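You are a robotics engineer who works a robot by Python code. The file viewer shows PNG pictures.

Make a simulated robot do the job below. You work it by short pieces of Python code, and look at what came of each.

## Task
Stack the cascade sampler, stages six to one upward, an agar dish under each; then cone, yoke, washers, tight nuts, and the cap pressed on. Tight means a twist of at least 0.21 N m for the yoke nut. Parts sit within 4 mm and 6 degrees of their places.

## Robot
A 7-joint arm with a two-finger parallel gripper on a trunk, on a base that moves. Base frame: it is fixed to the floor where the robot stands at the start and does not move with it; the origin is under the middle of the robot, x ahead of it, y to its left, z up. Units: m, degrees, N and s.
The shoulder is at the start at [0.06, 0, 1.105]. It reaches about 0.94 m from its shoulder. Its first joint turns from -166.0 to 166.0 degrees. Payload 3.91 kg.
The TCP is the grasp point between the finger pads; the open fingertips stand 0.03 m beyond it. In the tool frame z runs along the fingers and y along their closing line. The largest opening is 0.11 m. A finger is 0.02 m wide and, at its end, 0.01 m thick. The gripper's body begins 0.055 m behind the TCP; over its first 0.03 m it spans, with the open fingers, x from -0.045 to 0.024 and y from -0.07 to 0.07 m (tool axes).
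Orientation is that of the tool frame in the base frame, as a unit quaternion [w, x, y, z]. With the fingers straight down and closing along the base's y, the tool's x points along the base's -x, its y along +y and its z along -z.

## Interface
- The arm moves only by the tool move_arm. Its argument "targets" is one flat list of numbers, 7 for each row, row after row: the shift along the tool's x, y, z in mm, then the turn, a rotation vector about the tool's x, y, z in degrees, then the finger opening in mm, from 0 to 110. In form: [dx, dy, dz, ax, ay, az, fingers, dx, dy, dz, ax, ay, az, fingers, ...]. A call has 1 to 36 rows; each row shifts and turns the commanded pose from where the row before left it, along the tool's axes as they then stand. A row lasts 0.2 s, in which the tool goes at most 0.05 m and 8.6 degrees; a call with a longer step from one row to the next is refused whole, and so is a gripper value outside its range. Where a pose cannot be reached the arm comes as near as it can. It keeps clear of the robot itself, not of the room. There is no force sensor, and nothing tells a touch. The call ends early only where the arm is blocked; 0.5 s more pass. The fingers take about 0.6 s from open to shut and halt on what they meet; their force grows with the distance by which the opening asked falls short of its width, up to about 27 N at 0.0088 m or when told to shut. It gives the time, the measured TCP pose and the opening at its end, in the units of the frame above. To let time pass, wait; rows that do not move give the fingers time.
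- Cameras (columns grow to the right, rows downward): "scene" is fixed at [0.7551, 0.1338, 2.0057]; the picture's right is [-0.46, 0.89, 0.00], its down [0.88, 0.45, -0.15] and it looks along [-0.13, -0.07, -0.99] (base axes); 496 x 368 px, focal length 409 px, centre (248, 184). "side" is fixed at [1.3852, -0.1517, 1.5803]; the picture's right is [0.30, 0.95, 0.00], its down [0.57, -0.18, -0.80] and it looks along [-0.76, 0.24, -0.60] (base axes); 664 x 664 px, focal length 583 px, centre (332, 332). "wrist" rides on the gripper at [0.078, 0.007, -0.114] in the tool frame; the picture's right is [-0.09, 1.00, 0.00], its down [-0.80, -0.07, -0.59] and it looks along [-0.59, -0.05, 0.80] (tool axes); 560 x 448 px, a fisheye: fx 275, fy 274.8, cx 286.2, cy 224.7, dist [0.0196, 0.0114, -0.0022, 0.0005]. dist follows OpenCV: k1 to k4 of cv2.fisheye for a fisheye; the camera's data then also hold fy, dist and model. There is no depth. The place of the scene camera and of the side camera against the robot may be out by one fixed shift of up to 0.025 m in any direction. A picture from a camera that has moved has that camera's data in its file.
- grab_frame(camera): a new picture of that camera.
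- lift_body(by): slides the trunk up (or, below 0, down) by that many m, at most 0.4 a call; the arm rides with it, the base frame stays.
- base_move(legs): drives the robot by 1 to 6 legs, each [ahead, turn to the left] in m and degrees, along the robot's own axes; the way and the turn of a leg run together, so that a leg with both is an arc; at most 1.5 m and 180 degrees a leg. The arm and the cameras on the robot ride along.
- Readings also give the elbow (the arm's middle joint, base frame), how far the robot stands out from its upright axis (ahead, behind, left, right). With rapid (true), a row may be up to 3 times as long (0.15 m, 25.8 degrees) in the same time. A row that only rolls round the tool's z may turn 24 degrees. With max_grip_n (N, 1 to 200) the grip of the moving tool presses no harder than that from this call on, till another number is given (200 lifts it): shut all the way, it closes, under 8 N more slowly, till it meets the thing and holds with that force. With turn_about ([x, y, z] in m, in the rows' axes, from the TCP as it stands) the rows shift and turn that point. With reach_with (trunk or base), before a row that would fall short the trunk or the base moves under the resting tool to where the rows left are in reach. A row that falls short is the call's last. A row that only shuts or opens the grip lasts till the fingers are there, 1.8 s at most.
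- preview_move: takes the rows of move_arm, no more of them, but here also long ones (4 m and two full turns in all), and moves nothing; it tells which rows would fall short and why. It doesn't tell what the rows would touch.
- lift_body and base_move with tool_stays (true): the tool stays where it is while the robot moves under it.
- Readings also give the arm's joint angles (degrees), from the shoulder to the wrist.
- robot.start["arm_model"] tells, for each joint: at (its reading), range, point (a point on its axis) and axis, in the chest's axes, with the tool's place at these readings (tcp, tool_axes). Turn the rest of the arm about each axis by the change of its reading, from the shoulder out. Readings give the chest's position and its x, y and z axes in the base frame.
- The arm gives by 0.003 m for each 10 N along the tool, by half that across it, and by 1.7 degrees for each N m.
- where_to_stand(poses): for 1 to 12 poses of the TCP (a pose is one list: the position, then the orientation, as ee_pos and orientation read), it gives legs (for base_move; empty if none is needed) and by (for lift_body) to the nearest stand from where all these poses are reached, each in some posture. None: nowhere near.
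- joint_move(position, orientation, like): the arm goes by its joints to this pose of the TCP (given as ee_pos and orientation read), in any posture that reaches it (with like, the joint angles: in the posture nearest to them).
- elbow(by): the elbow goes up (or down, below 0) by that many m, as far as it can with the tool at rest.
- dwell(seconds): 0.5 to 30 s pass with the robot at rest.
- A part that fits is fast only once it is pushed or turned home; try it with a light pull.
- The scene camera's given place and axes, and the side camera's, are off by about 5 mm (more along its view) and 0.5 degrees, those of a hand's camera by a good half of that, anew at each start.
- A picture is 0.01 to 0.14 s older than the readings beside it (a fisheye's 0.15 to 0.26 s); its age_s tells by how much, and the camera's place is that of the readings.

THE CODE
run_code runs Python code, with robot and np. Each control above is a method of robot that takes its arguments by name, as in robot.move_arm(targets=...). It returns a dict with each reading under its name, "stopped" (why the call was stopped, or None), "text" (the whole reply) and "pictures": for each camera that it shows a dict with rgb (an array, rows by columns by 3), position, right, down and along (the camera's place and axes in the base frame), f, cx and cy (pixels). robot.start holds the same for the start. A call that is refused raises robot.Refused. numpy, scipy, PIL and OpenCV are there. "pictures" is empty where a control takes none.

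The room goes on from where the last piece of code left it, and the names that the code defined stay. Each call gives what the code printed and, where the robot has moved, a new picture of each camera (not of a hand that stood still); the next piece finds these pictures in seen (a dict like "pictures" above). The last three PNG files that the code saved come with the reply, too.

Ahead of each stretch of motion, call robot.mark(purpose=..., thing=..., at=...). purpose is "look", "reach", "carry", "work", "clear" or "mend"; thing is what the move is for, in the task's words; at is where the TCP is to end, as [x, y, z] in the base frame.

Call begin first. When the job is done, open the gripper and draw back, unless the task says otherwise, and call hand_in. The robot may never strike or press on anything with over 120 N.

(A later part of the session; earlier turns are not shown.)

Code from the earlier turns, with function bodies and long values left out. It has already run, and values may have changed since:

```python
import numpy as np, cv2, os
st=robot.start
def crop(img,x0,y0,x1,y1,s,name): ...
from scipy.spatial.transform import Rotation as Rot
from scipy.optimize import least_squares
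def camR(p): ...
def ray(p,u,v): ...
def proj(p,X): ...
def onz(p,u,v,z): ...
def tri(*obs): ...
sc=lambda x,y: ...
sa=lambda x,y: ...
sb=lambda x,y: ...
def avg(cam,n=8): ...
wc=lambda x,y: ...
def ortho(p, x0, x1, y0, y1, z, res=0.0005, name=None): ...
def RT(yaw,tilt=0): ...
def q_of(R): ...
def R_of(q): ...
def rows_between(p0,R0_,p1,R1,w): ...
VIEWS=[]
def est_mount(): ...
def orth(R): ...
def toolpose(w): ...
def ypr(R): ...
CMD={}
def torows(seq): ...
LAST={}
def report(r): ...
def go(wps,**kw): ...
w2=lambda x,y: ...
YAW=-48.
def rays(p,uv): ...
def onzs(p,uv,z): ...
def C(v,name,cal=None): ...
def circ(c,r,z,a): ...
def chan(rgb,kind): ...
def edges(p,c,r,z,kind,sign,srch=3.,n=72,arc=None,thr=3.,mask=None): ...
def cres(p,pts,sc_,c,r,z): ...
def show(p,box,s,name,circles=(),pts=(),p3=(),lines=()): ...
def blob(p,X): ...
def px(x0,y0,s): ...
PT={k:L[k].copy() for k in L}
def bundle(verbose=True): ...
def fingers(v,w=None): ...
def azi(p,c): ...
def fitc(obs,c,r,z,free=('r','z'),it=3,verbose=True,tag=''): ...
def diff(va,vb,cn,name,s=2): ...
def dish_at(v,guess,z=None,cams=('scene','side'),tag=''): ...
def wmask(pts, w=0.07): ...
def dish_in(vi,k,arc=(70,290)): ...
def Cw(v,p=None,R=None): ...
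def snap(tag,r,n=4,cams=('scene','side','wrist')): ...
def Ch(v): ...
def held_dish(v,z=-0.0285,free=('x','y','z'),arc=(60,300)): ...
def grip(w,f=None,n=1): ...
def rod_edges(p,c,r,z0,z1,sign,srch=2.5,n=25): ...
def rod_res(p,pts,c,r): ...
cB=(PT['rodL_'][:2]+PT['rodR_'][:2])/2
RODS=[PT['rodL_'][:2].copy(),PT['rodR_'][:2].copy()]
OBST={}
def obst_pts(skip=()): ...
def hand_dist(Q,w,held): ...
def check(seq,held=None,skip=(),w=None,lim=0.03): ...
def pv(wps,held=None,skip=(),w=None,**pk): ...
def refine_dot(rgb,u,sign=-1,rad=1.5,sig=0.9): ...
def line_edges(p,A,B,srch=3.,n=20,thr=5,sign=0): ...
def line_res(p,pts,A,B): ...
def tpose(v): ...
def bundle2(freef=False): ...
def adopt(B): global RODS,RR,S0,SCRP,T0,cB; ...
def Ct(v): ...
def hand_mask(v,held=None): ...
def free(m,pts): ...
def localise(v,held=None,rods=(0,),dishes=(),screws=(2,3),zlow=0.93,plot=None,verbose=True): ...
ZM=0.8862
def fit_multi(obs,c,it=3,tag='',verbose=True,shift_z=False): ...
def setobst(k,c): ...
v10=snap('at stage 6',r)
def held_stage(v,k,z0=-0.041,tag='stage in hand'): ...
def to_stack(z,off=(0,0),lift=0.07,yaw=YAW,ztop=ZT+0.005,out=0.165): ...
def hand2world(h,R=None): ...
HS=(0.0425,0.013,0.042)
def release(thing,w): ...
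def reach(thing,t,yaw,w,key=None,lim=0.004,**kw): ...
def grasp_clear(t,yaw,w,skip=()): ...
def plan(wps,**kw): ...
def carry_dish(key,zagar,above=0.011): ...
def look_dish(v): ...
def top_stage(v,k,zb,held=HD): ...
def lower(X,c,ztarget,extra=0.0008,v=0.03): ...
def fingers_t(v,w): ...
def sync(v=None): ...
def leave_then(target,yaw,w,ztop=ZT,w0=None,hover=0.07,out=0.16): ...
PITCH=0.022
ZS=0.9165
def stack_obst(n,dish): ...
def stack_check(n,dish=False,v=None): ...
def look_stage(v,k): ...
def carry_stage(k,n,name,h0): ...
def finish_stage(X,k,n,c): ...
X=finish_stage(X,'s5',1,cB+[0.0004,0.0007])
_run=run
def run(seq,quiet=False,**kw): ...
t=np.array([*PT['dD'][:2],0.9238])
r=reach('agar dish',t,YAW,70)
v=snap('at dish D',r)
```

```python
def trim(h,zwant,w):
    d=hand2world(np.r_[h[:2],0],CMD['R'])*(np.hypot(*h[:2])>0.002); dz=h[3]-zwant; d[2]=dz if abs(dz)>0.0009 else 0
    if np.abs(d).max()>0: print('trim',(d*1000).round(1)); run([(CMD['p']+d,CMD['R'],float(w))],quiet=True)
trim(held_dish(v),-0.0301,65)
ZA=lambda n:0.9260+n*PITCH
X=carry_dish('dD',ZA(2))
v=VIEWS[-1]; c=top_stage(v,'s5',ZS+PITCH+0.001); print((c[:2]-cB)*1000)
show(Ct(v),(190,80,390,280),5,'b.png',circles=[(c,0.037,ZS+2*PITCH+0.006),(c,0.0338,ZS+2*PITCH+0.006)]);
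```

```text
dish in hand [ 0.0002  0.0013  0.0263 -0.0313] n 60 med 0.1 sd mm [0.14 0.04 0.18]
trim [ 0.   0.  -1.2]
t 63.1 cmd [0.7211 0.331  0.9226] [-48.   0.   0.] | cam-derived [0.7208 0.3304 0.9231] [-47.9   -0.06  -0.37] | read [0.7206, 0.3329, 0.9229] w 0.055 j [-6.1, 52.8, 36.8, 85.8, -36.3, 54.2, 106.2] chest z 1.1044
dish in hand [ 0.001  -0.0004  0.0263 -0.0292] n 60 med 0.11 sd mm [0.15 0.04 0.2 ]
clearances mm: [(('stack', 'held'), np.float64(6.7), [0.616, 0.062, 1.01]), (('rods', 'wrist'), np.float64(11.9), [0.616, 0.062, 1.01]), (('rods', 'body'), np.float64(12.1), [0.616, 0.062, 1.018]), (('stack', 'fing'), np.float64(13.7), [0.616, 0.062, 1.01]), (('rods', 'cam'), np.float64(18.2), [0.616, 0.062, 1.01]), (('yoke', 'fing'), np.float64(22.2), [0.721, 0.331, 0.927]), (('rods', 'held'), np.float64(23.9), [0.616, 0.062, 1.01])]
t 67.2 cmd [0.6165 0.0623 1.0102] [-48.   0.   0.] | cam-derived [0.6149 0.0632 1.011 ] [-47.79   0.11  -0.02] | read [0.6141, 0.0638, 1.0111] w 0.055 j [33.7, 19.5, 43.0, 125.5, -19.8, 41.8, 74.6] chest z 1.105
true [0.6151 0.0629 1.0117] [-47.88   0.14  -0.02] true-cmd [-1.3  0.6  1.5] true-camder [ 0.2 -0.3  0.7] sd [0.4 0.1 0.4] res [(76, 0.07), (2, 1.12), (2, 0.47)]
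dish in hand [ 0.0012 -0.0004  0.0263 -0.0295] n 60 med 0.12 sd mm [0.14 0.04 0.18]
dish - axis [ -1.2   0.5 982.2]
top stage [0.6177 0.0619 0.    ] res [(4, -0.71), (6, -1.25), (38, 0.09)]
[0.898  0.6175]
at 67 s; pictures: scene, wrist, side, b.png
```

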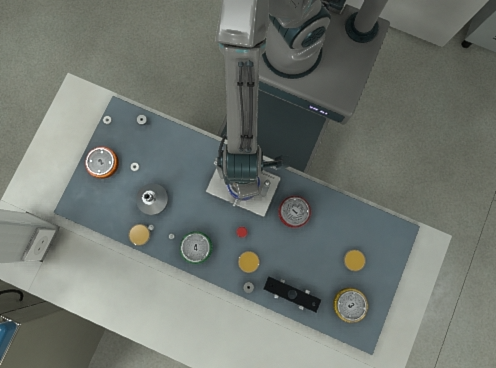

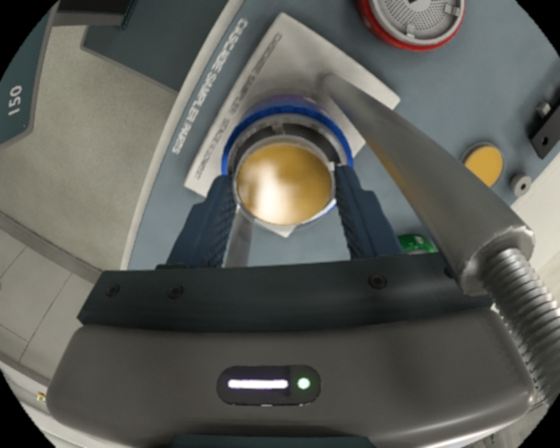

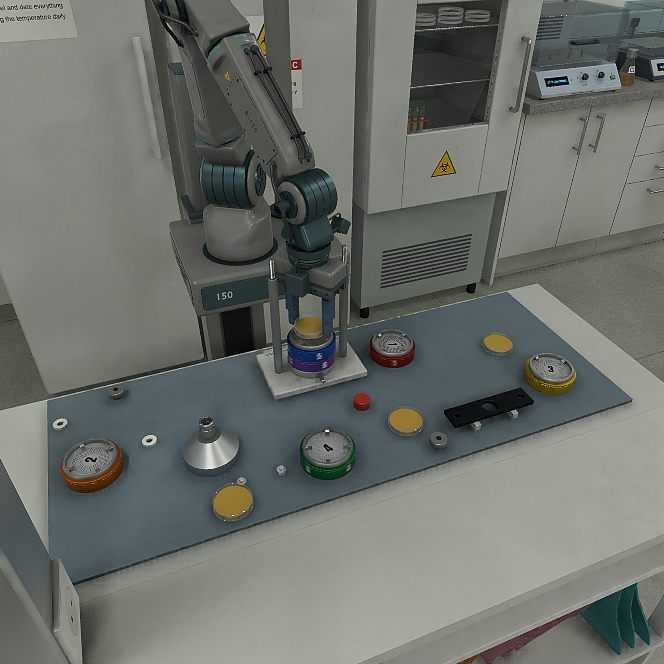

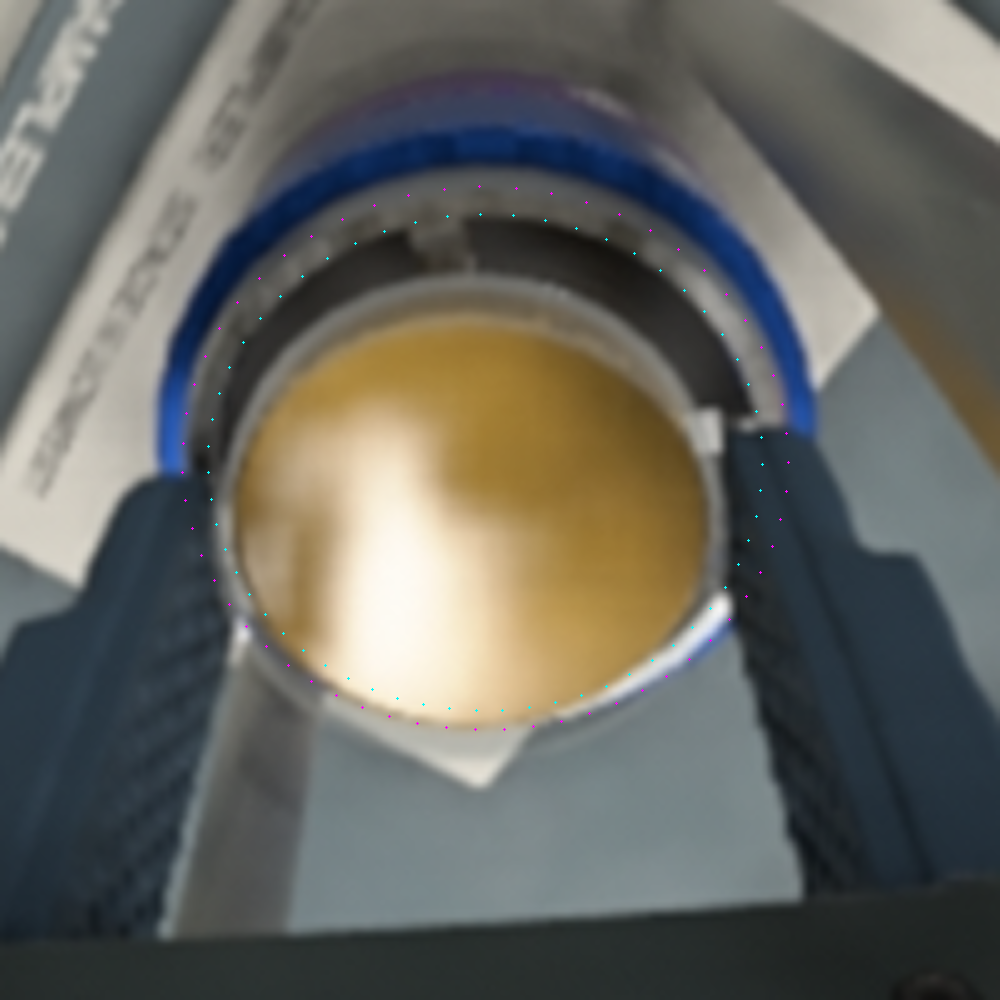

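```python
def finish_dish(X,c,n):
    r=lower(X,c,0.9266+n*PITCH,extra=0.0)
    v=snap('dish seated',r); X=look_dish(v)
    S=C(v,'side'); u=proj(S,X); show(S,(u[0]-42,u[1]-35,u[0]+42,u[1]+40),11,'a.png',circles=[(X,0.0262,X[2]),(c,0.037,ZS+n*PITCH+0.006)]); return X
X=finish_dish(X,c,2)
```

```text
move mm [  2.1   0.1 -11.6]
t 68.3 cmd [0.6186 0.0624 0.9986] [-48.   0.   0.] | cam-derived [0.6178 0.0612 0.9999] [-47.89   0.15   0.01] | read [0.6173, 0.0638, 0.9986] w 0.055 j [32.3, 21.4, 41.4, 125.5, -21.6, 40.3, 76.1] chest z 1.105
true [0.6181 0.0623 1.0003] [-48.01   0.13  -0.03] true-cmd [-0.5 -0.1  1.7] true-camder [0.3 1.1 0.4] sd [0.4 0.1 0.5] res [(78, 0.06), (2, 1.3), (2, 0.6)]
dish in hand [ 0.0014 -0.0004  0.0263 -0.0293] n 60 med 0.1 sd mm [0.14 0.04 0.19]
dish - axis [  1.8  -0.2 971. ]
at 68 s; pictures: scene, wrist, side, a.png
```

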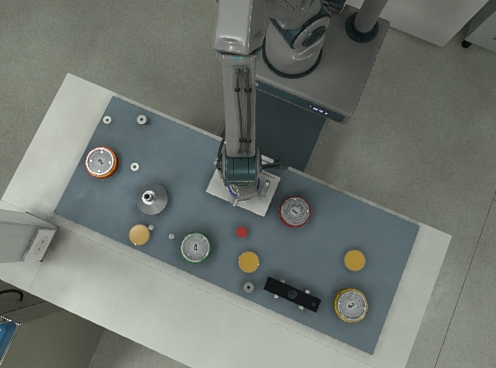

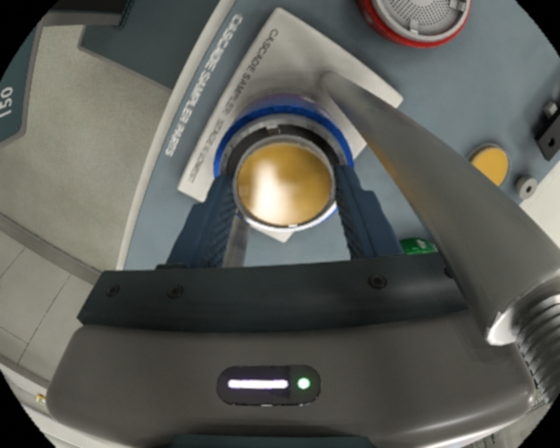

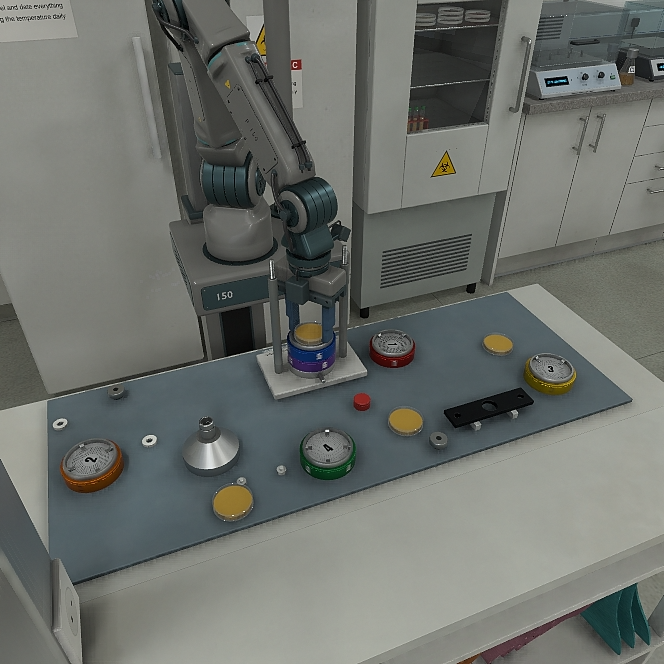

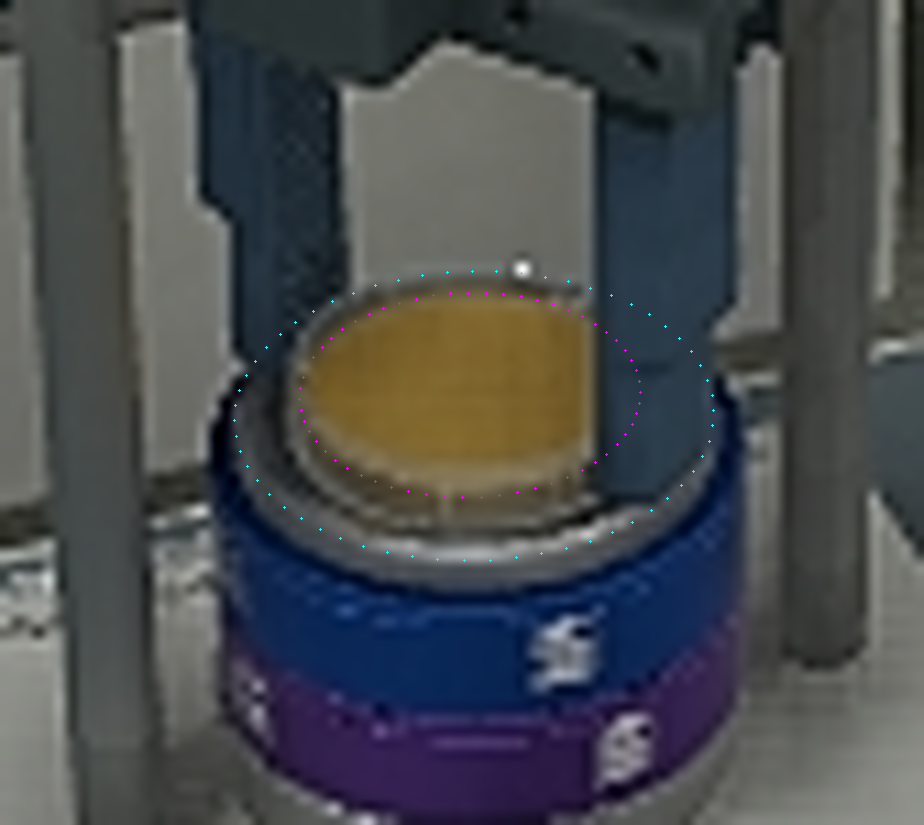

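```python
r=release('agar dish',72); assert not r['stopped']
stack_obst(2,True)
t=np.array([*PT['s4m'],0.9255])
r=reach('stage four',t,YAW,100); print(r['elbow'])
v=snap('at stage 4',r); h0=held_stage(v,'s4',ZM-0.926); stack_check(2,dish=True)
```

```text
clearances mm: [(('stack', 'fing'), np.float64(5.9), [0.619, 0.062, 1.003]), (('s4', 'fing'), np.float64(8.0), [0.819, 0.029, 0.944]), (('rods', 'wrist'), np.float64(12.0), [0.619, 0.062, 1.023]), (('rods', 'body'), np.float64(13.7), [0.619, 0.062, 1.033]), (('rods', 'cam'), np.float64(16.5), [0.619, 0.062, 1.003]), (('rods', 'fing'), np.float64(27.0), [0.619, 0.062, 1.003])]
17 every row is in reach
t 72.9 cmd [0.8192 0.0291 0.9255] [-48.   0.   0.] | cam-derived [0.8193 0.0266 0.925 ] [-47.62   0.01  -0.24] | read [0.8176, 0.029, 0.9263] w 0.1003 j [24.2, 52.0, 34.8, 85.4, -34.1, 53.6, 72.8] chest z 1.1052
[0.5353, -0.081, 1.3142]
stage in hand [  1.1   2.4 -39.2]
dish in seat: off mm [-2.  -0.6] agar z 0.9566 over shoulder -3.9
at 73 s; pictures: scene, wrist, side, a.png
```

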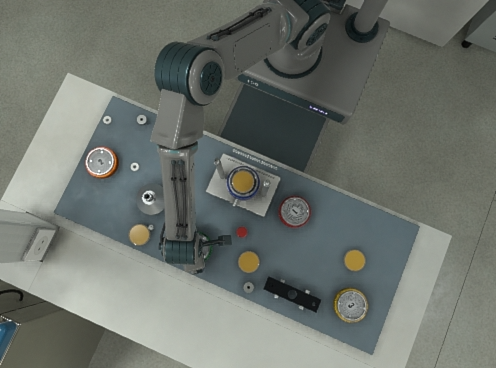

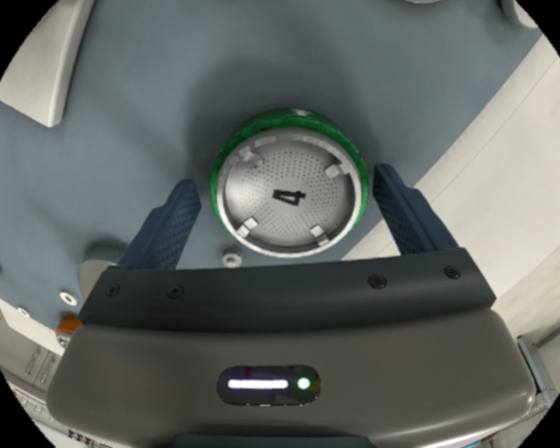

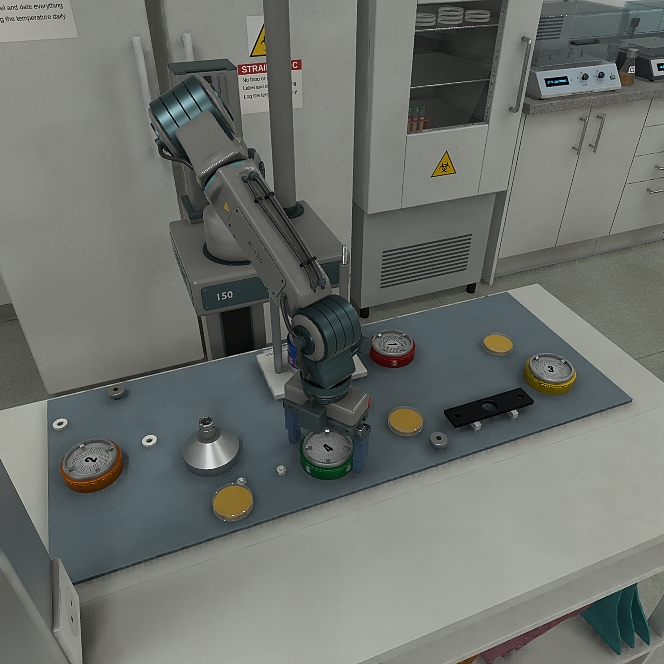

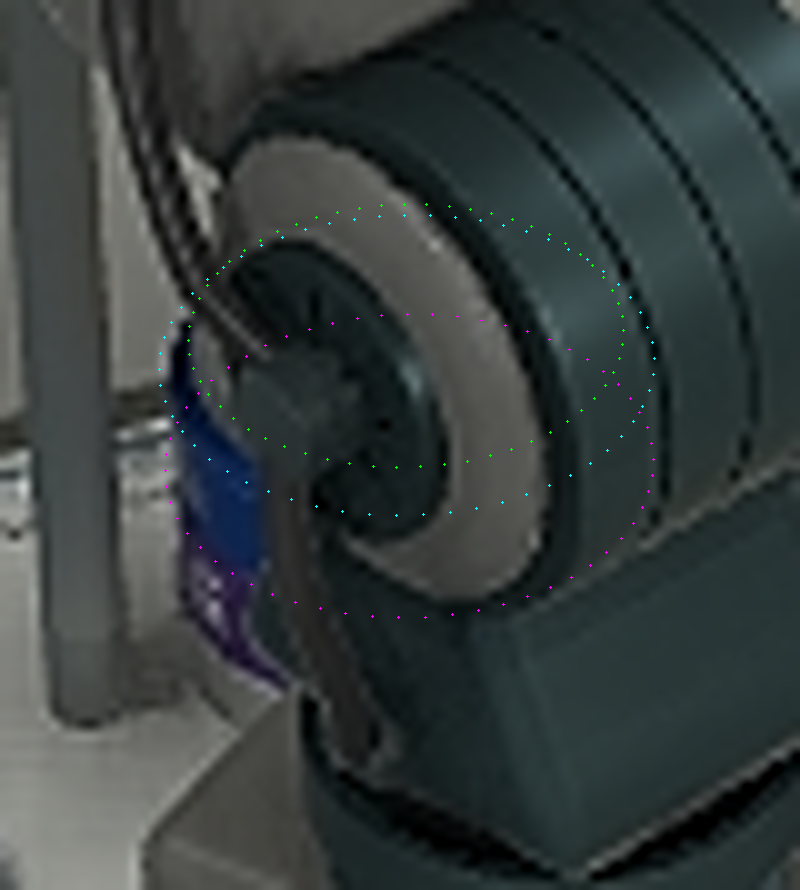

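```python
def dish_scene(n,v):
    xs=fitc([(C(v,'scene'),'yel',-1,3,None)],cB,0.0262,0.9256+n*PITCH,free=('x','y','r'),verbose=False)[0]; print('dish from above: off mm',((xs[:2]-cB)*1000).round(1),'r',xs[2].round(4)); return xs
xs=dish_scene(2,v); dish_scene(0,v10)
assert np.hypot(*(xs[:2]-cB))<0.003
X=carry_stage('s4',2,'stage four',h0)
```

```text
dish from above: off mm [-0.4  0.5] r 0.0259
dish from above: off mm [-1.5  0. ] r 0.0259
t 74.6 cmd [0.8217 0.03   0.9255] [-48.   0.   0.] | cam-derived [0.8216 0.0295 0.926 ] [-47.76  -0.02  -0.13] | read [0.821, 0.0297, 0.9256] w 0.0837 j [23.9, 52.4, 34.7, 84.5, -34.0, 54.0, 72.7] chest z 1.1052
stage in hand [ -0.2  -0.4 -39.6]
clearances mm: [(('stack', 'held'), np.float64(3.6), [0.617, 0.061, 1.012]), (('rods', 'held'), np.float64(10.3), [0.617, 0.061, 1.012]), (('rods', 'body'), np.float64(12.0), [0.617, 0.061, 1.021]), (('rods', 'wrist'), np.float64(12.9), [0.617, 0.061, 1.012]), (('stack', 'fing'), np.float64(16.3), [0.617, 0.061, 1.012]), (('rods', 'cam'), np.float64(17.7), [0.617, 0.061, 1.012]), (('k2', 'held'), np.float64(24.5), [0.822, 0.03, 0.935])]
t 78.6 cmd [0.6172 0.0614 1.0121] [-48.   0.   0.] | cam-derived [0.6167 0.0579 1.0115] [-47.8   -0.01  -0.27] | read [0.6158, 0.0598, 1.011] w 0.0837 j [34.6, 19.9, 43.7, 125.2, -20.7, 42.2, 74.9] chest z 1.1051
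true [0.6161 0.0595 1.012 ] [-47.88   0.01  -0.24] true-cmd [-1.1 -1.9 -0. ] true-camder [-0.6  1.6  0.5] sd [0.4 0.1 0.5] res [(70, 0.06), (2, 0.94), (2, 0.95)]
stage in hand [ -0.3  -0.4 -39.5]
stage - axis [ -1.3  -2.  972.5]
at 79 s; pictures: scene, wrist, side, a.png
```

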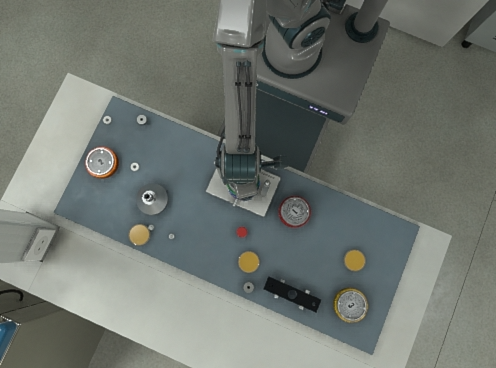

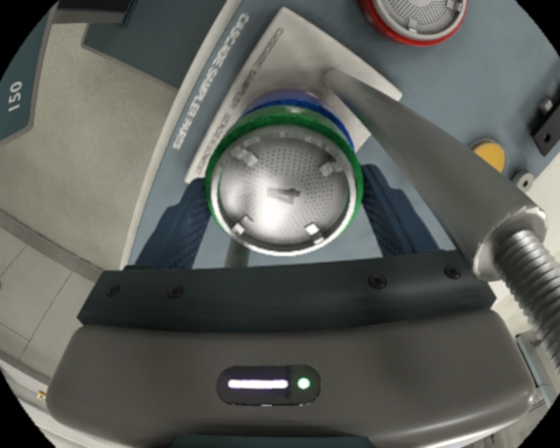

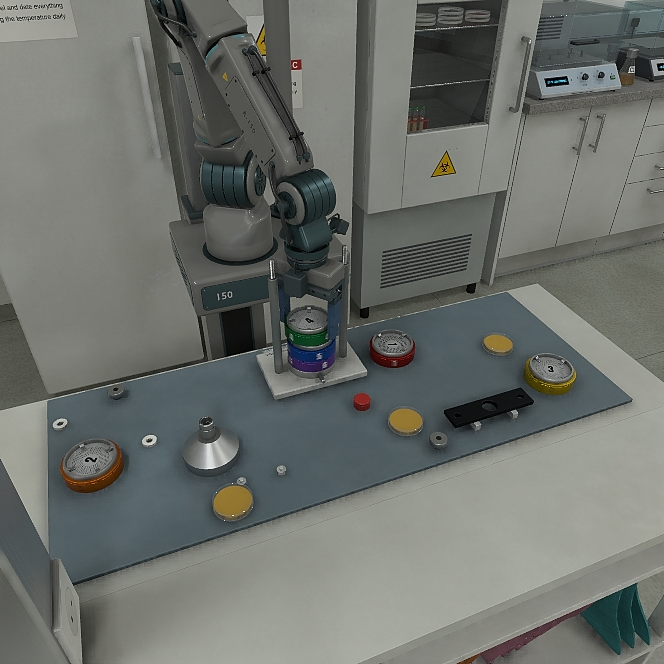

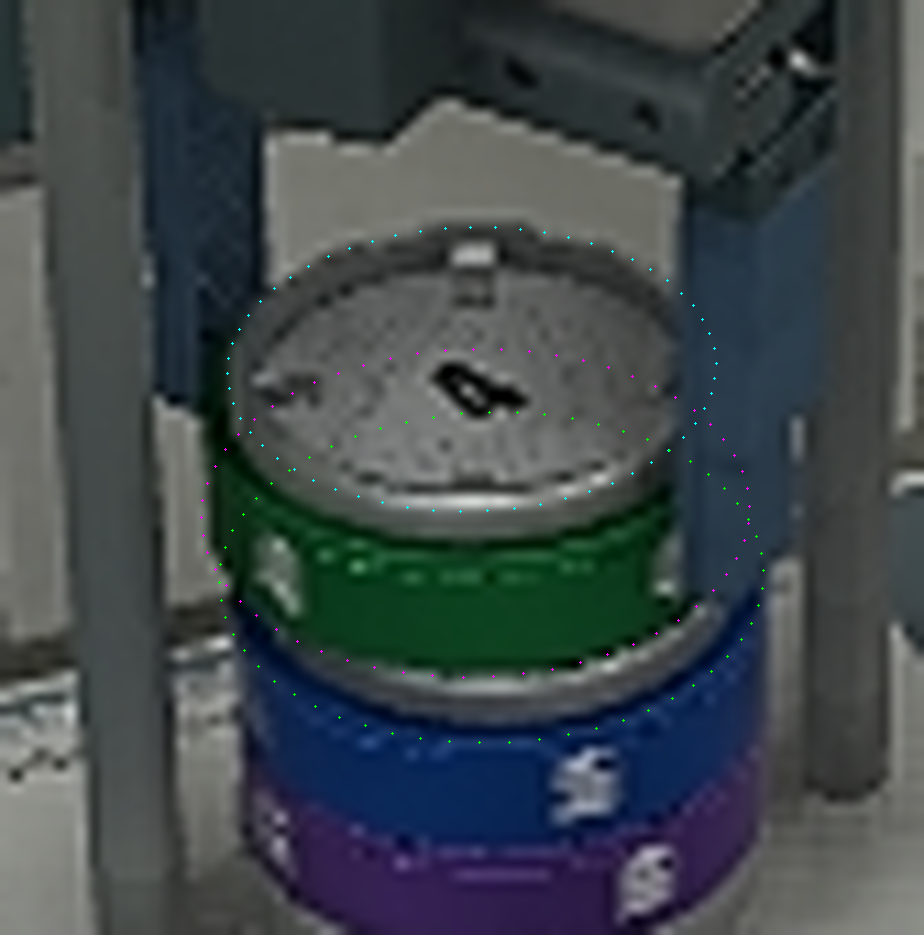

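```python
ERR=np.array([-0.0007,-0.0002,0.0017])
def lower(X,c,ztarget,extra=0.0,v=0.03):
    e=VIEWS[-1]['tp']-VIEWS[-1]['cp']
    d=np.r_[c[:2]-X[:2],ztarget-X[2]-extra]-0.5*(ERR-e); print('move mm',(d*1000).round(1)); assert np.abs(d[:2]).max()<0.005 and -0.03<d[2]<0
    here=CMD['p'].copy()
    return go([(here+d*[1,1,0.3],None,None),(here+d,None,None)],v=v,acc=0.3)
X=finish_stage(X,'s4',2,cB+[0.0005,0.0005])
```

```text
move mm [  1.6   1.6 -13.3]
t 79.6 cmd [0.6188 0.063  0.9988] [-48.   0.   0.] | cam-derived [0.6179 0.0614 1.    ] [-47.78  -0.    -0.23] | read [0.6182, 0.0626, 0.9997] w 0.0837 j [32.9, 21.5, 42.3, 125.5, -22.4, 40.6, 76.7] chest z 1.1052
true [0.6185 0.0619 1.0007] [-47.86   0.02  -0.2 ] true-cmd [-0.3 -1.1  1.9] true-camder [0.6 0.5 0.7] sd [0.4 0.1 0.5] res [(68, 0.04), (2, 1.93), (2, 0.73)]
stage in hand [ -0.3  -0.4 -39.5]
stage - axis [  1.1   0.5 961.2]
at 80 s; pictures: scene, wrist, side, a.png
```

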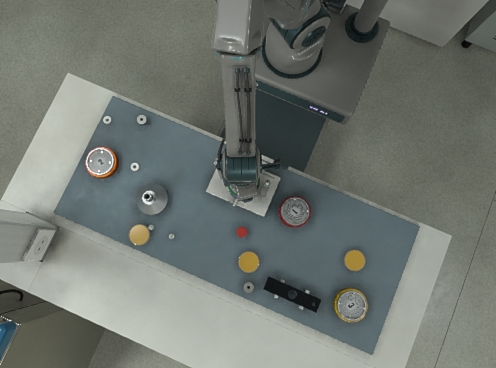

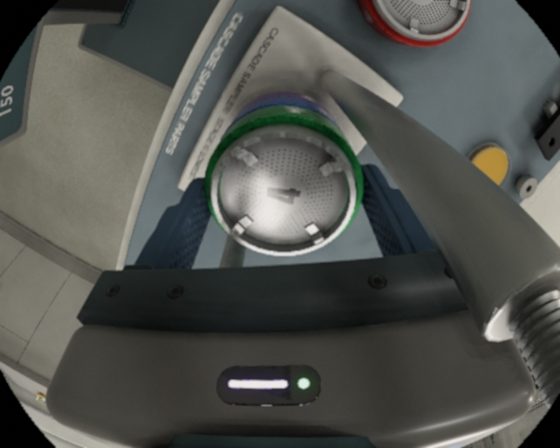

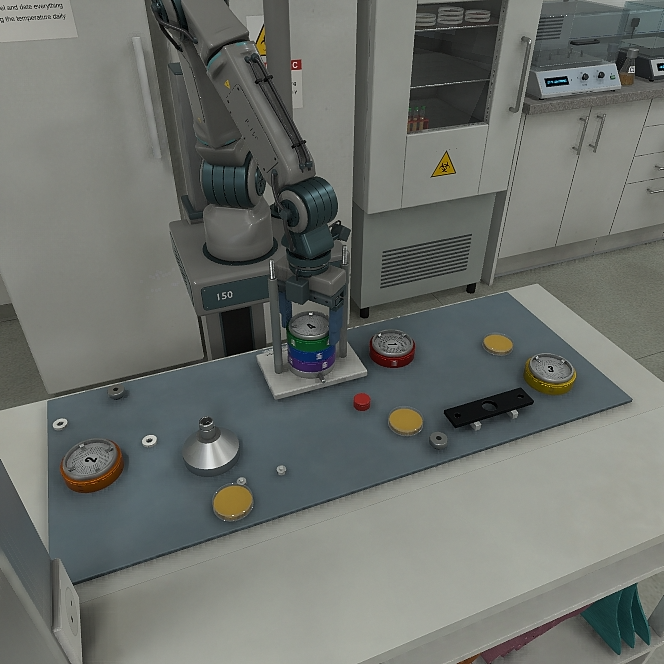

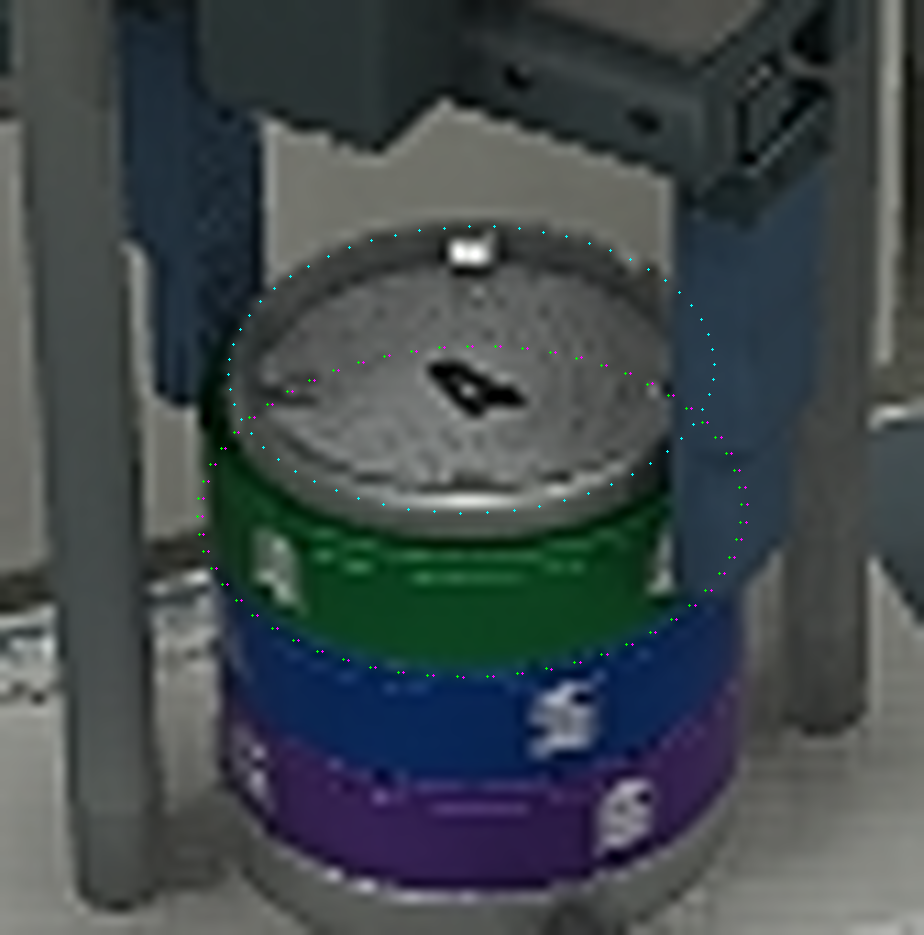

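```python
AM=st['arm_model']
def fk(q,chest):
    T=np.eye(4); pts=[]
    for i in range(7):
        a=np.array(AM['axis'][i]);a/=np.linalg.norm(a); p=np.array(AM['point'][i]); pts.append((T@np.r_[p,1])[:3])
        Rj=Rot.from_rotvec(a*np.radians(q[i]-AM['at'][i])).as_matrix(); M=np.eye(4); M[:3,:3]=Rj; M[:3,3]=p-Rj@p; T=T@M
    cp,cR=chest
    return cp+cR@(T@np.r_[AM['tcp'],1])[:3],cR@T[:3,:3]@np.array(AM['tool_axes']).T,[cp+cR@p for p in pts]
def chest(): r=LAST['r']; return np.array(r['chest position']),np.array(r['chest axes']).T
def ik(p,R,j3=37,q0=(0,50,37,80,-35,50,100)):
    ch=chest()
    def f(q):
        a,b,_=fk(q,ch); return np.r_[(a-p)*1000,Rot.from_matrix(orth(b).T@R).as_rotvec(degrees=True),q[2]-j3]
    q=least_squares(f,q0).x; return q,fk(q,ch)[2]
def segd(P,a,b):
    t=np.clip((P-a)@(b-a)/((b-a)@(b-a)),0,1); return np.linalg.norm(P-a-t*(b-a))
for k,p in{'dE':[*PT['dE'][:2],.923],'s3':[*PT['s3m'],.926],'dB':[*PT['dB'][:2],.923],'dA':[*PT['dA'][:2],.923],'nutB':[*PT['nutB'][:2],.92],'yoke':[*PT['ykc'][:2],.925],'cap':[*PT['cap'][:2],.92]}.items():
    q,J=ik(np.array(p),RT(YAW)); print(k,q.round(0),'elbow',J[3].round(3),'rod top to arm axis',[round(min(segd(np.r_[c,1.124],J[1],J[3]),segd(np.r_[c,1.124],J[3],J[5])),3) for c in RODS])
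r=release('stage four',98); assert not r['stopped']
stack_obst(3,False)
t=np.array([*PT['dE'][:2],0.9232])
r=reach('agar dish',t,YAW,70); print(r['elbow'])
v=snap('at dish E',r); h0=held_dish(v); stack_check(3)
```

```text
dE [-16.  53.  37.  86. -37.  54. 116.] elbow [0.524 0.143 1.311] rod top to arm axis [np.float64(0.174), np.float64(0.243)]
s3 [-21.  68.  37.  51. -36.  70. 103.] elbow [0.55  0.186 1.221] rod top to arm axis [np.float64(0.132), np.float64(0.214)]
dB [ 12.  52.  37.  87. -37.  53.  89.] elbow [ 0.549 -0.01   1.315] rod top to arm axis [np.float64(0.115), np.float64(0.132)]
dA [ 35.  60.  37.  69. -36.  62.  57.] elbow [ 0.538 -0.147  1.267] rod top to arm axis [np.float64(0.278), np.float64(0.17)]
nutB [  6.  61.  37.  70. -37.  61.  86.] elbow [0.577 0.02  1.266] rod top to arm axis [np.float64(0.116), np.float64(0.126)]
yoke [ -4.  61.  37.  67. -36.  63.  95.] elbow [0.571 0.084 1.263] rod top to arm axis [np.float64(0.108), np.float64(0.166)]
cap [ 20.  45.  37. 104. -37.  44.  89.] elbow [ 0.515 -0.043  1.355] rod top to arm axis [np.float64(0.095), np.float64(0.105)]
clearances mm: [(('stack', 'fing'), np.float64(3.9), [0.619, 0.063, 1.003]), (('dE', 'fing'), np.float64(7.0), [0.656, 0.414, 0.927]), (('rods', 'wrist'), np.float64(11.4), [0.619, 0.063, 1.023]), (('rods', 'body'), np.float64(14.2), [0.619, 0.063, 1.033]), (('rods', 'cam'), np.float64(15.9), [0.619, 0.063, 1.003]), (('s3', 'fing'), np.float64(21.6), [0.656, 0.414, 0.923]), (('rods', 'fing'), np.float64(28.8), [0.619, 0.063, 1.091])]
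19 every row is in reach
t 84.5 cmd [0.6557 0.4136 0.9232] [-48.   0.   0.] | cam-derived [0.6547 0.415  0.9253] [-48.1   -0.06  -0.28] | read [0.6545, 0.4152, 0.9255] w 0.0703 j [-15.3, 53.2, 38.8, 85.9, -37.9, 54.9, 117.6] chest z 1.1046
[0.5251, 0.1398, 1.3092]
dish in hand [ 0.0002  0.0016  0.0263 -0.0313] n 60 med 0.1 sd mm [0.14 0.04 0.18]
at 85 s; pictures: scene, wrist, side, a.png
```

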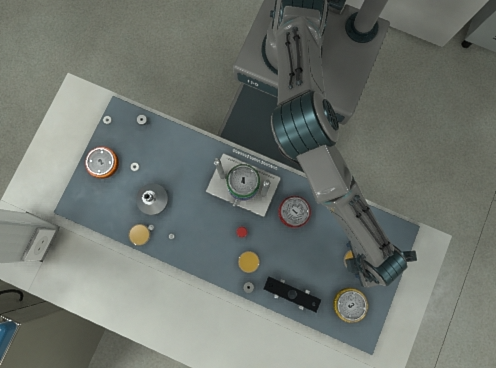

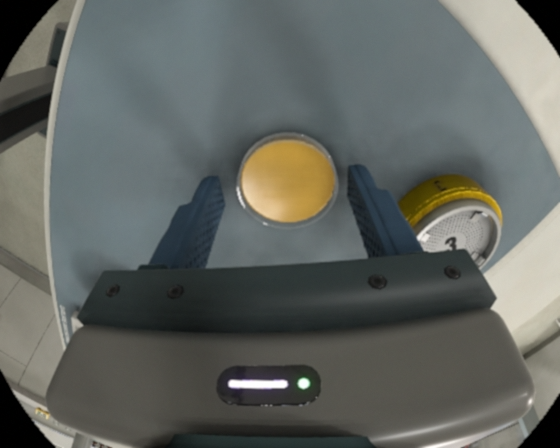

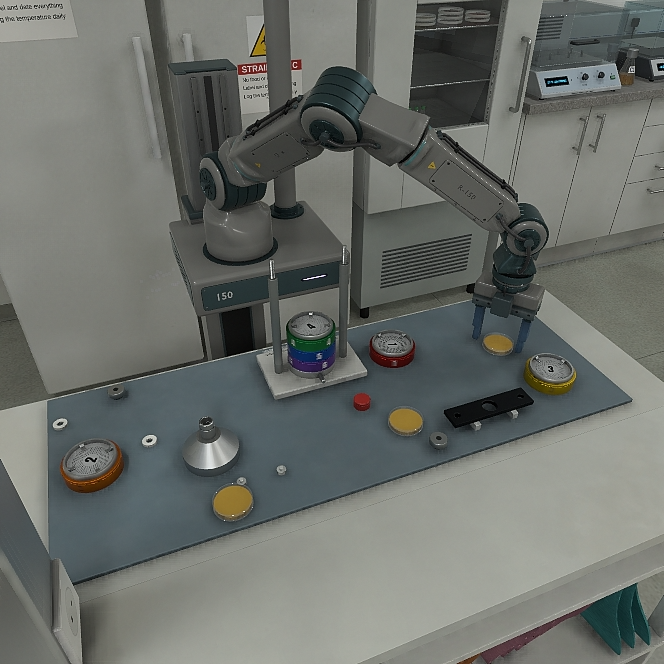

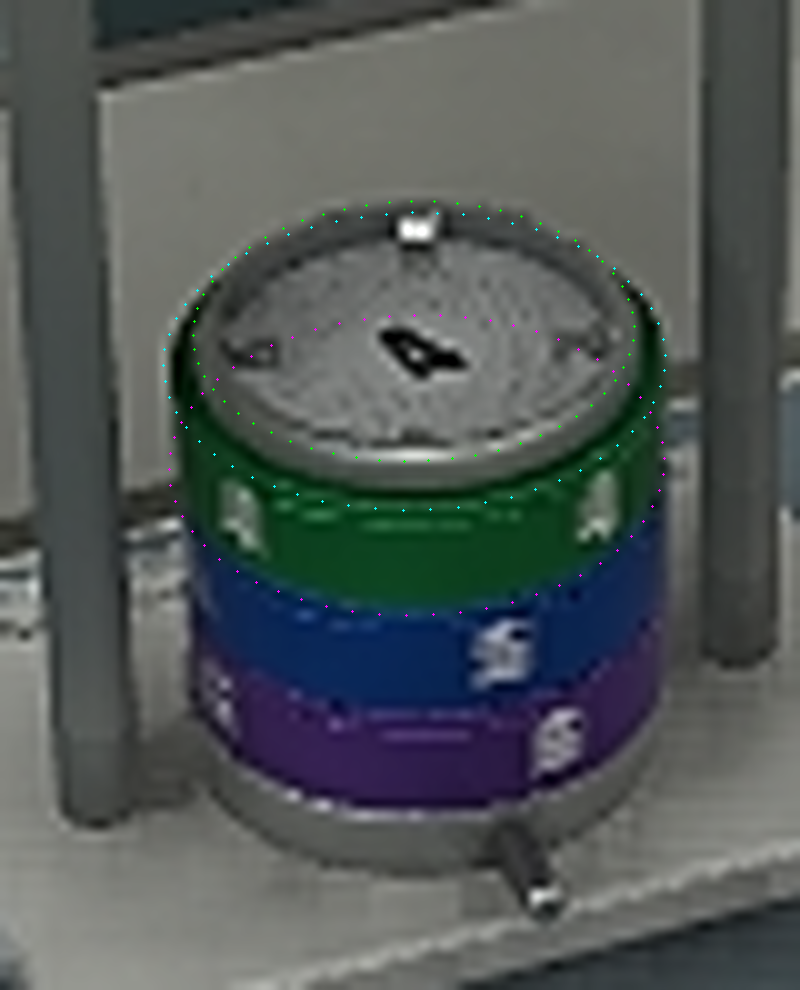

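```python
h1=h0.copy(); h1[:2]=0
run([(CMD['p']+[0,0,-0.0009],CMD['R'],65.)],quiet=True)
X=carry_dish('dE',ZA(3))
v=VIEWS[-1]; c=top_stage(v,'s4',ZS+2*PITCH+0.001); print((c[:2]-cB)*1000)
show(Ct(v),(190,80,390,280),5,'b.png',circles=[(c,0.037,ZS+3*PITCH+0.006),(c,0.0338,ZS+3*PITCH+0.006)]);
```

```text
t 86.8 cmd [0.6557 0.4136 0.9223] [-48.   0.   0.] | cam-derived [0.6549 0.4135 0.9228] [-48.05   0.24  -0.3 ] | read [0.6546, 0.4146, 0.9227] w 0.0556 j [-15.2, 53.4, 38.7, 85.8, -37.7, 54.5, 117.3] chest z 1.1046
dish in hand [ 0.001  -0.0004  0.0263 -0.0297] n 60 med 0.14 sd mm [0.16 0.05 0.21]
clearances mm: [(('stack', 'held'), np.float64(7.2), [0.616, 0.062, 1.033]), (('rods', 'body'), np.float64(12.0), [0.616, 0.062, 1.033]), (('stack', 'fing'), np.float64(14.2), [0.616, 0.062, 1.033]), (('rods', 'wrist'), np.float64(14.8), [0.616, 0.062, 1.033]), (('rods', 'cam'), np.float64(21.5), [0.616, 0.062, 1.033]), (('rods', 'held'), np.float64(23.6), [0.617, 0.067, 1.168]), (('rods', 'fing'), np.float64(26.4), [0.616, 0.062, 1.092])]
t 91.8 cmd [0.6164 0.0623 1.0327] [-48.   0.   0.] | cam-derived [0.6165 0.063  1.0336] [-48.08  -0.13  -0.24] | read [0.6148, 0.0639, 1.0339] w 0.0551 j [37.4, 17.6, 47.1, 123.9, -18.3, 45.6, 73.6] chest z 1.1046
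true [0.6162 0.0628 1.0344] [-48.16  -0.12  -0.22] true-cmd [-0.2  0.5  1.7] true-camder [-0.3 -0.2  0.8] sd [0.4 0.1 0.4] res [(76, 0.05), (2, 0.5), (2, 0.35)]
dish in hand [ 0.0012 -0.0005  0.0263 -0.0298] n 60 med 0.19 sd mm [0.17 0.05 0.22]
dish - axis [  -0.2    0.1 1004.6]
top stage [0.6172 0.0614 0.    ] res [(4, -0.21), (7, -0.98), (39, 0.1)]
[0.4185 0.103 ]
at 92 s; pictures: scene, wrist, side, b.png
```

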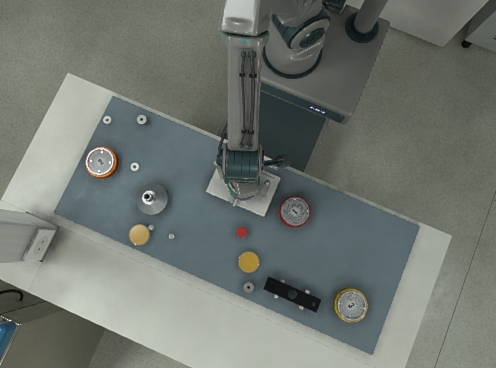

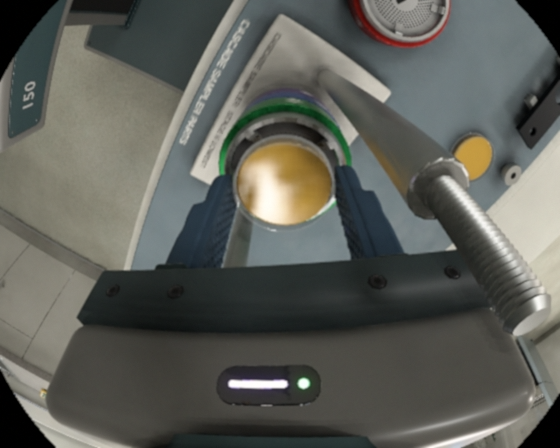

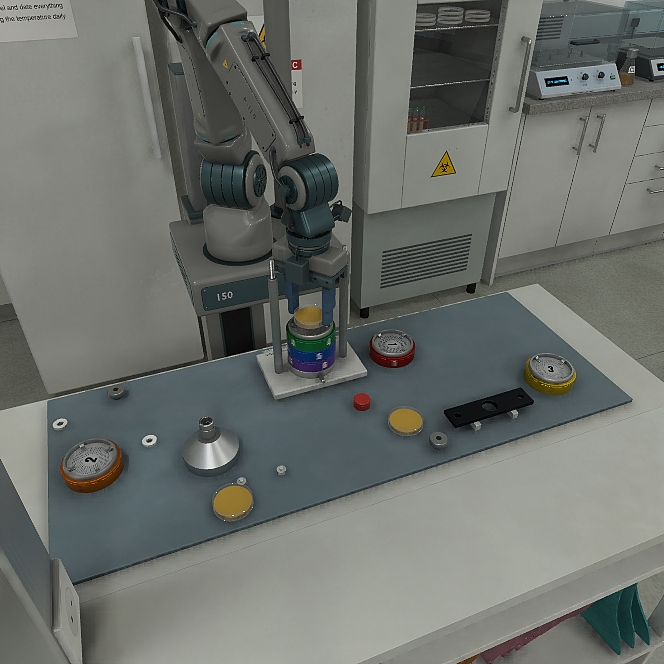

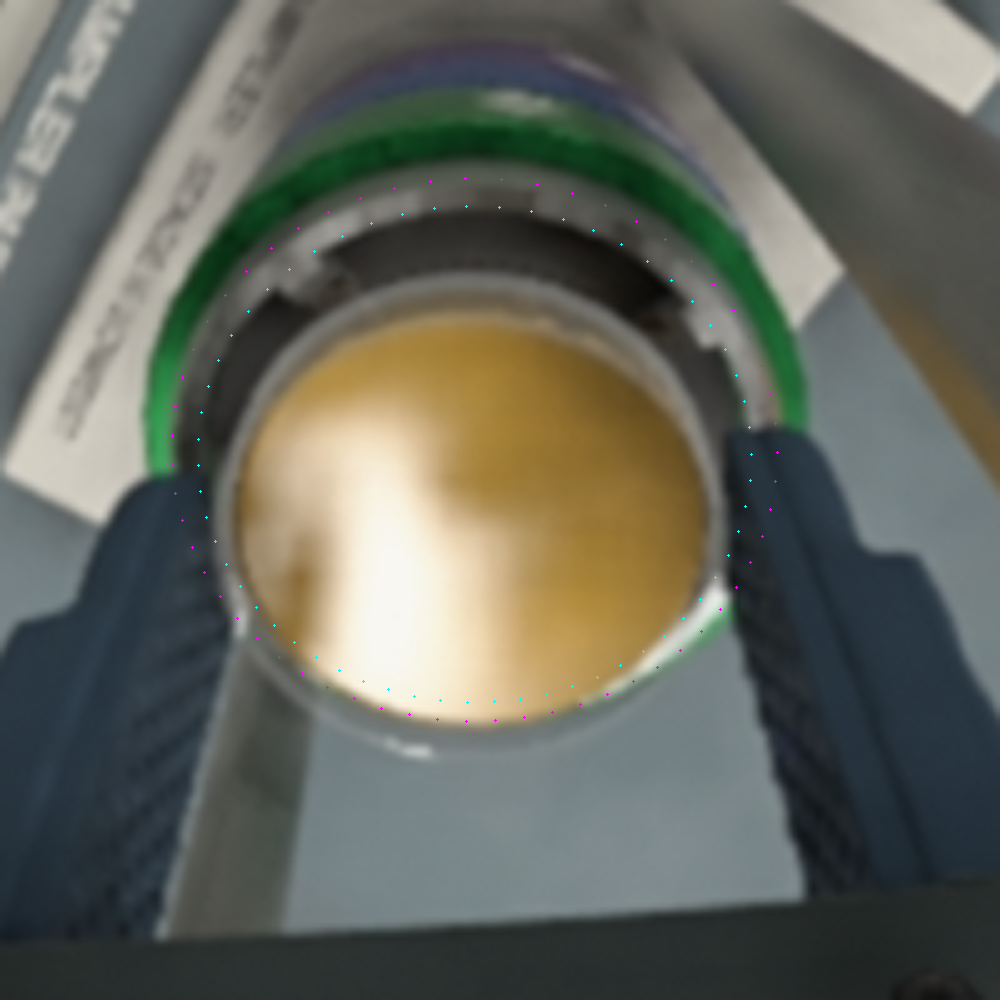

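```python
X=finish_dish(X,c,3)
assert np.hypot(*(X[:2]-c[:2]))<0.0018 and X[2]<0.9266+3*PITCH+0.0015 and not LAST['r']['stopped']
r=release('agar dish',72); assert not r['stopped']
stack_obst(3,True)
t=np.array([*PT['s3m'],0.9255])
r=reach('stage three',t,YAW,100); print(r['elbow'])
v=snap('at stage 3',r); h0=held_stage(v,'s3',ZM-0.926); stack_check(3,dish=True)
```

```text
move mm [  0.8   0.3 -12. ]
t 92.9 cmd [0.6173 0.0626 1.0207] [-48.   0.   0.] | cam-derived [0.6185 0.0639 1.0217] [-48.05  -0.01  -0.26] | read [0.6156, 0.0643, 1.0217] w 0.0551 j [36.0, 19.1, 45.8, 124.4, -19.9, 44.0, 75.1] chest z 1.1046
true [0.6174 0.0629 1.0227] [-48.07  -0.05  -0.3 ] true-cmd [0.1 0.3 2. ] true-camder [-1.2 -1.   1. ] sd [0.3 0.1 0.4] res [(76, 0.05), (2, 0.11), (2, 0.11)]
dish in hand [ 0.0013 -0.0004  0.0263 -0.0296] n 60 med 0.15 sd mm [0.16 0.05 0.21]
dish - axis [  1.    0.2 993.1]
clearances mm: [(('stack', 'fing'), np.float64(6.3), [0.617, 0.063, 1.025]), (('s3', 'fing'), np.float64(7.9), [0.763, 0.451, 0.939]), (('rods', 'wrist'), np.float64(11.7), [0.617, 0.063, 1.025]), (('rods', 'body'), np.float64(12.8), [0.617, 0.063, 1.025]), (('rods', 'cam'), np.float64(18.1), [0.617, 0.063, 1.025]), (('rods', 'fing'), np.float64(26.8), [0.617, 0.063, 1.025])]
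20 every row is in reach
t 98.0 cmd [0.7629 0.4516 0.9255] [-48.   0.   0.] | cam-derived [0.7631 0.4518 0.9265] [-47.99  -0.13  -0.3 ] | read [0.7625, 0.4513, 0.9249] w 0.0999 j [-20.5, 68.3, 39.1, 50.9, -38.3, 71.1, 103.9] chest z 1.105
[0.5549, 0.1833, 1.2161]
stage in hand [  1.8   1.4 -40.3]
dish in seat: off mm [-1.   1.1] agar z 0.9913 over shoulder 8.8
at 98 s; pictures: scene, wrist, side, a.png
```

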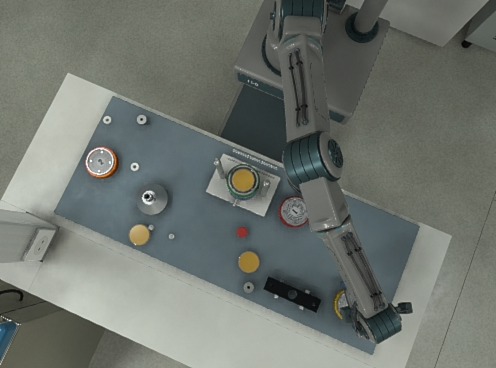

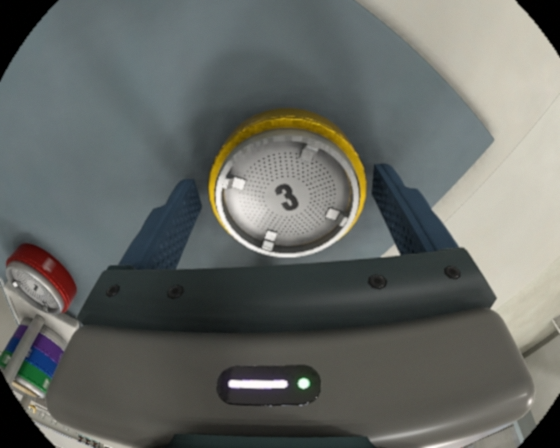

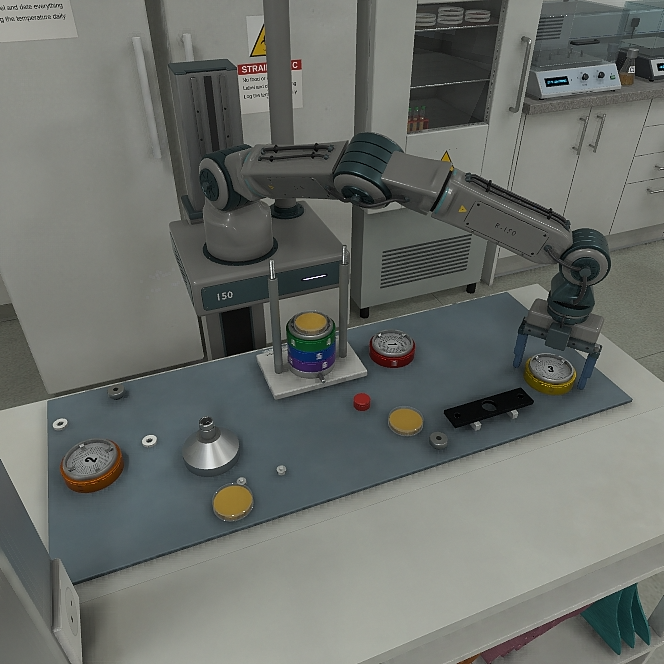

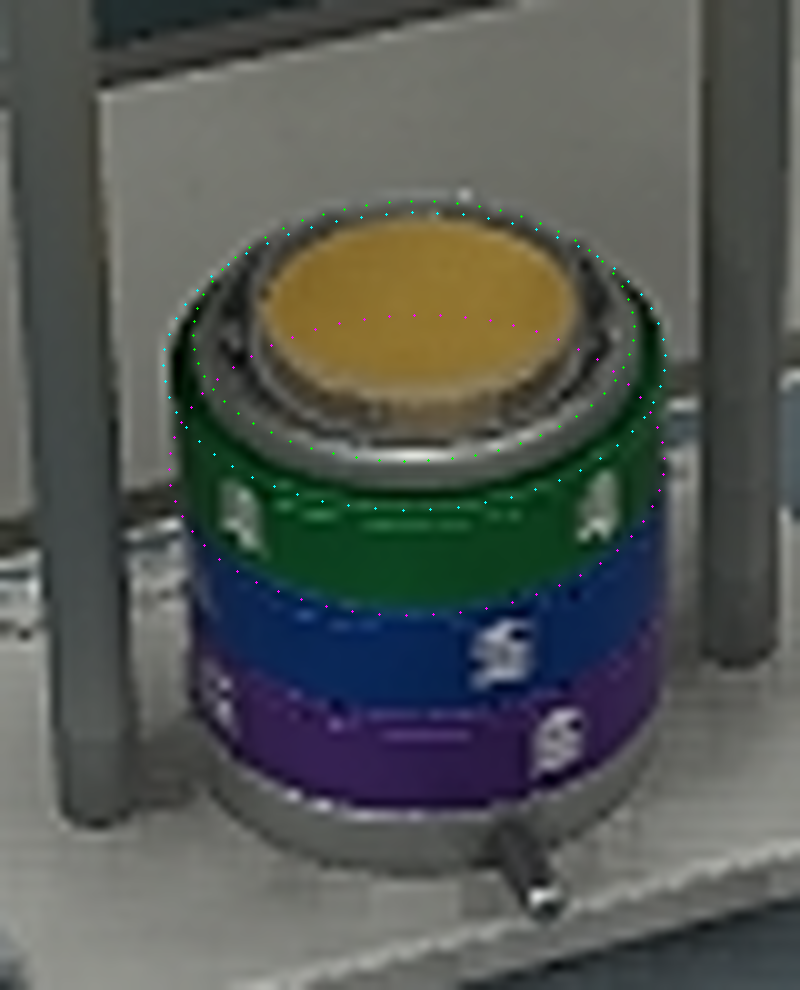

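```python
X=carry_stage('s3',3,'stage three',h0*np.array([0,0,1]))
```

```text
t 99.2 cmd [0.7629 0.4516 0.9255] [-48.   0.   0.] | cam-derived [0.7633 0.4516 0.9269] [-48.    -0.14  -0.2 ] | read [0.7627, 0.4511, 0.9253] w 0.0834 j [-20.5, 68.3, 39.0, 51.0, -38.3, 71.0, 103.9] chest z 1.105
stage in hand [  1.   -0.3 -40.1]
clearances mm: [(('stack', 'held'), np.float64(4.1), [0.616, 0.062, 1.035]), (('rods', 'held'), np.float64(8.6), [0.618, 0.066, 1.166]), (('rods', 'body'), np.float64(12.0), [0.616, 0.062, 1.035]), (('rods', 'wrist'), np.float64(16.0), [0.616, 0.062, 1.035]), (('stack', 'fing'), np.float64(16.8), [0.616, 0.062, 1.035]), (('rods', 'cam'), np.float64(22.6), [0.616, 0.062, 1.035]), (('rods', 'fing'), np.float64(27.1), [0.616, 0.062, 1.043])]
t 103.6 cmd [0.6164 0.0623 1.0346] [-48.   0.   0.] | cam-derived [0.6161 0.0614 1.0366] [-48.04   0.02  -0.12] | read [0.6139, 0.0629, 1.0362] w 0.0834 j [39.0, 17.7, 48.8, 123.9, -18.8, 45.9, 74.0] chest z 1.1047
true [0.6158 0.0623 1.0351] [-48.09  -0.04  -0.18] true-cmd [-0.6 -0.   0.4] true-camder [-0.3  0.9 -1.5] sd [0.4 0.1 0.5] res [(74, 0.06), (2, 0.31), (2, 0.47)]
stage in hand [  0.9  -0.3 -40. ]
stage - axis [ -0.7  -0.  995.1]
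at 104 s; pictures: scene, wrist, side, a.png
```

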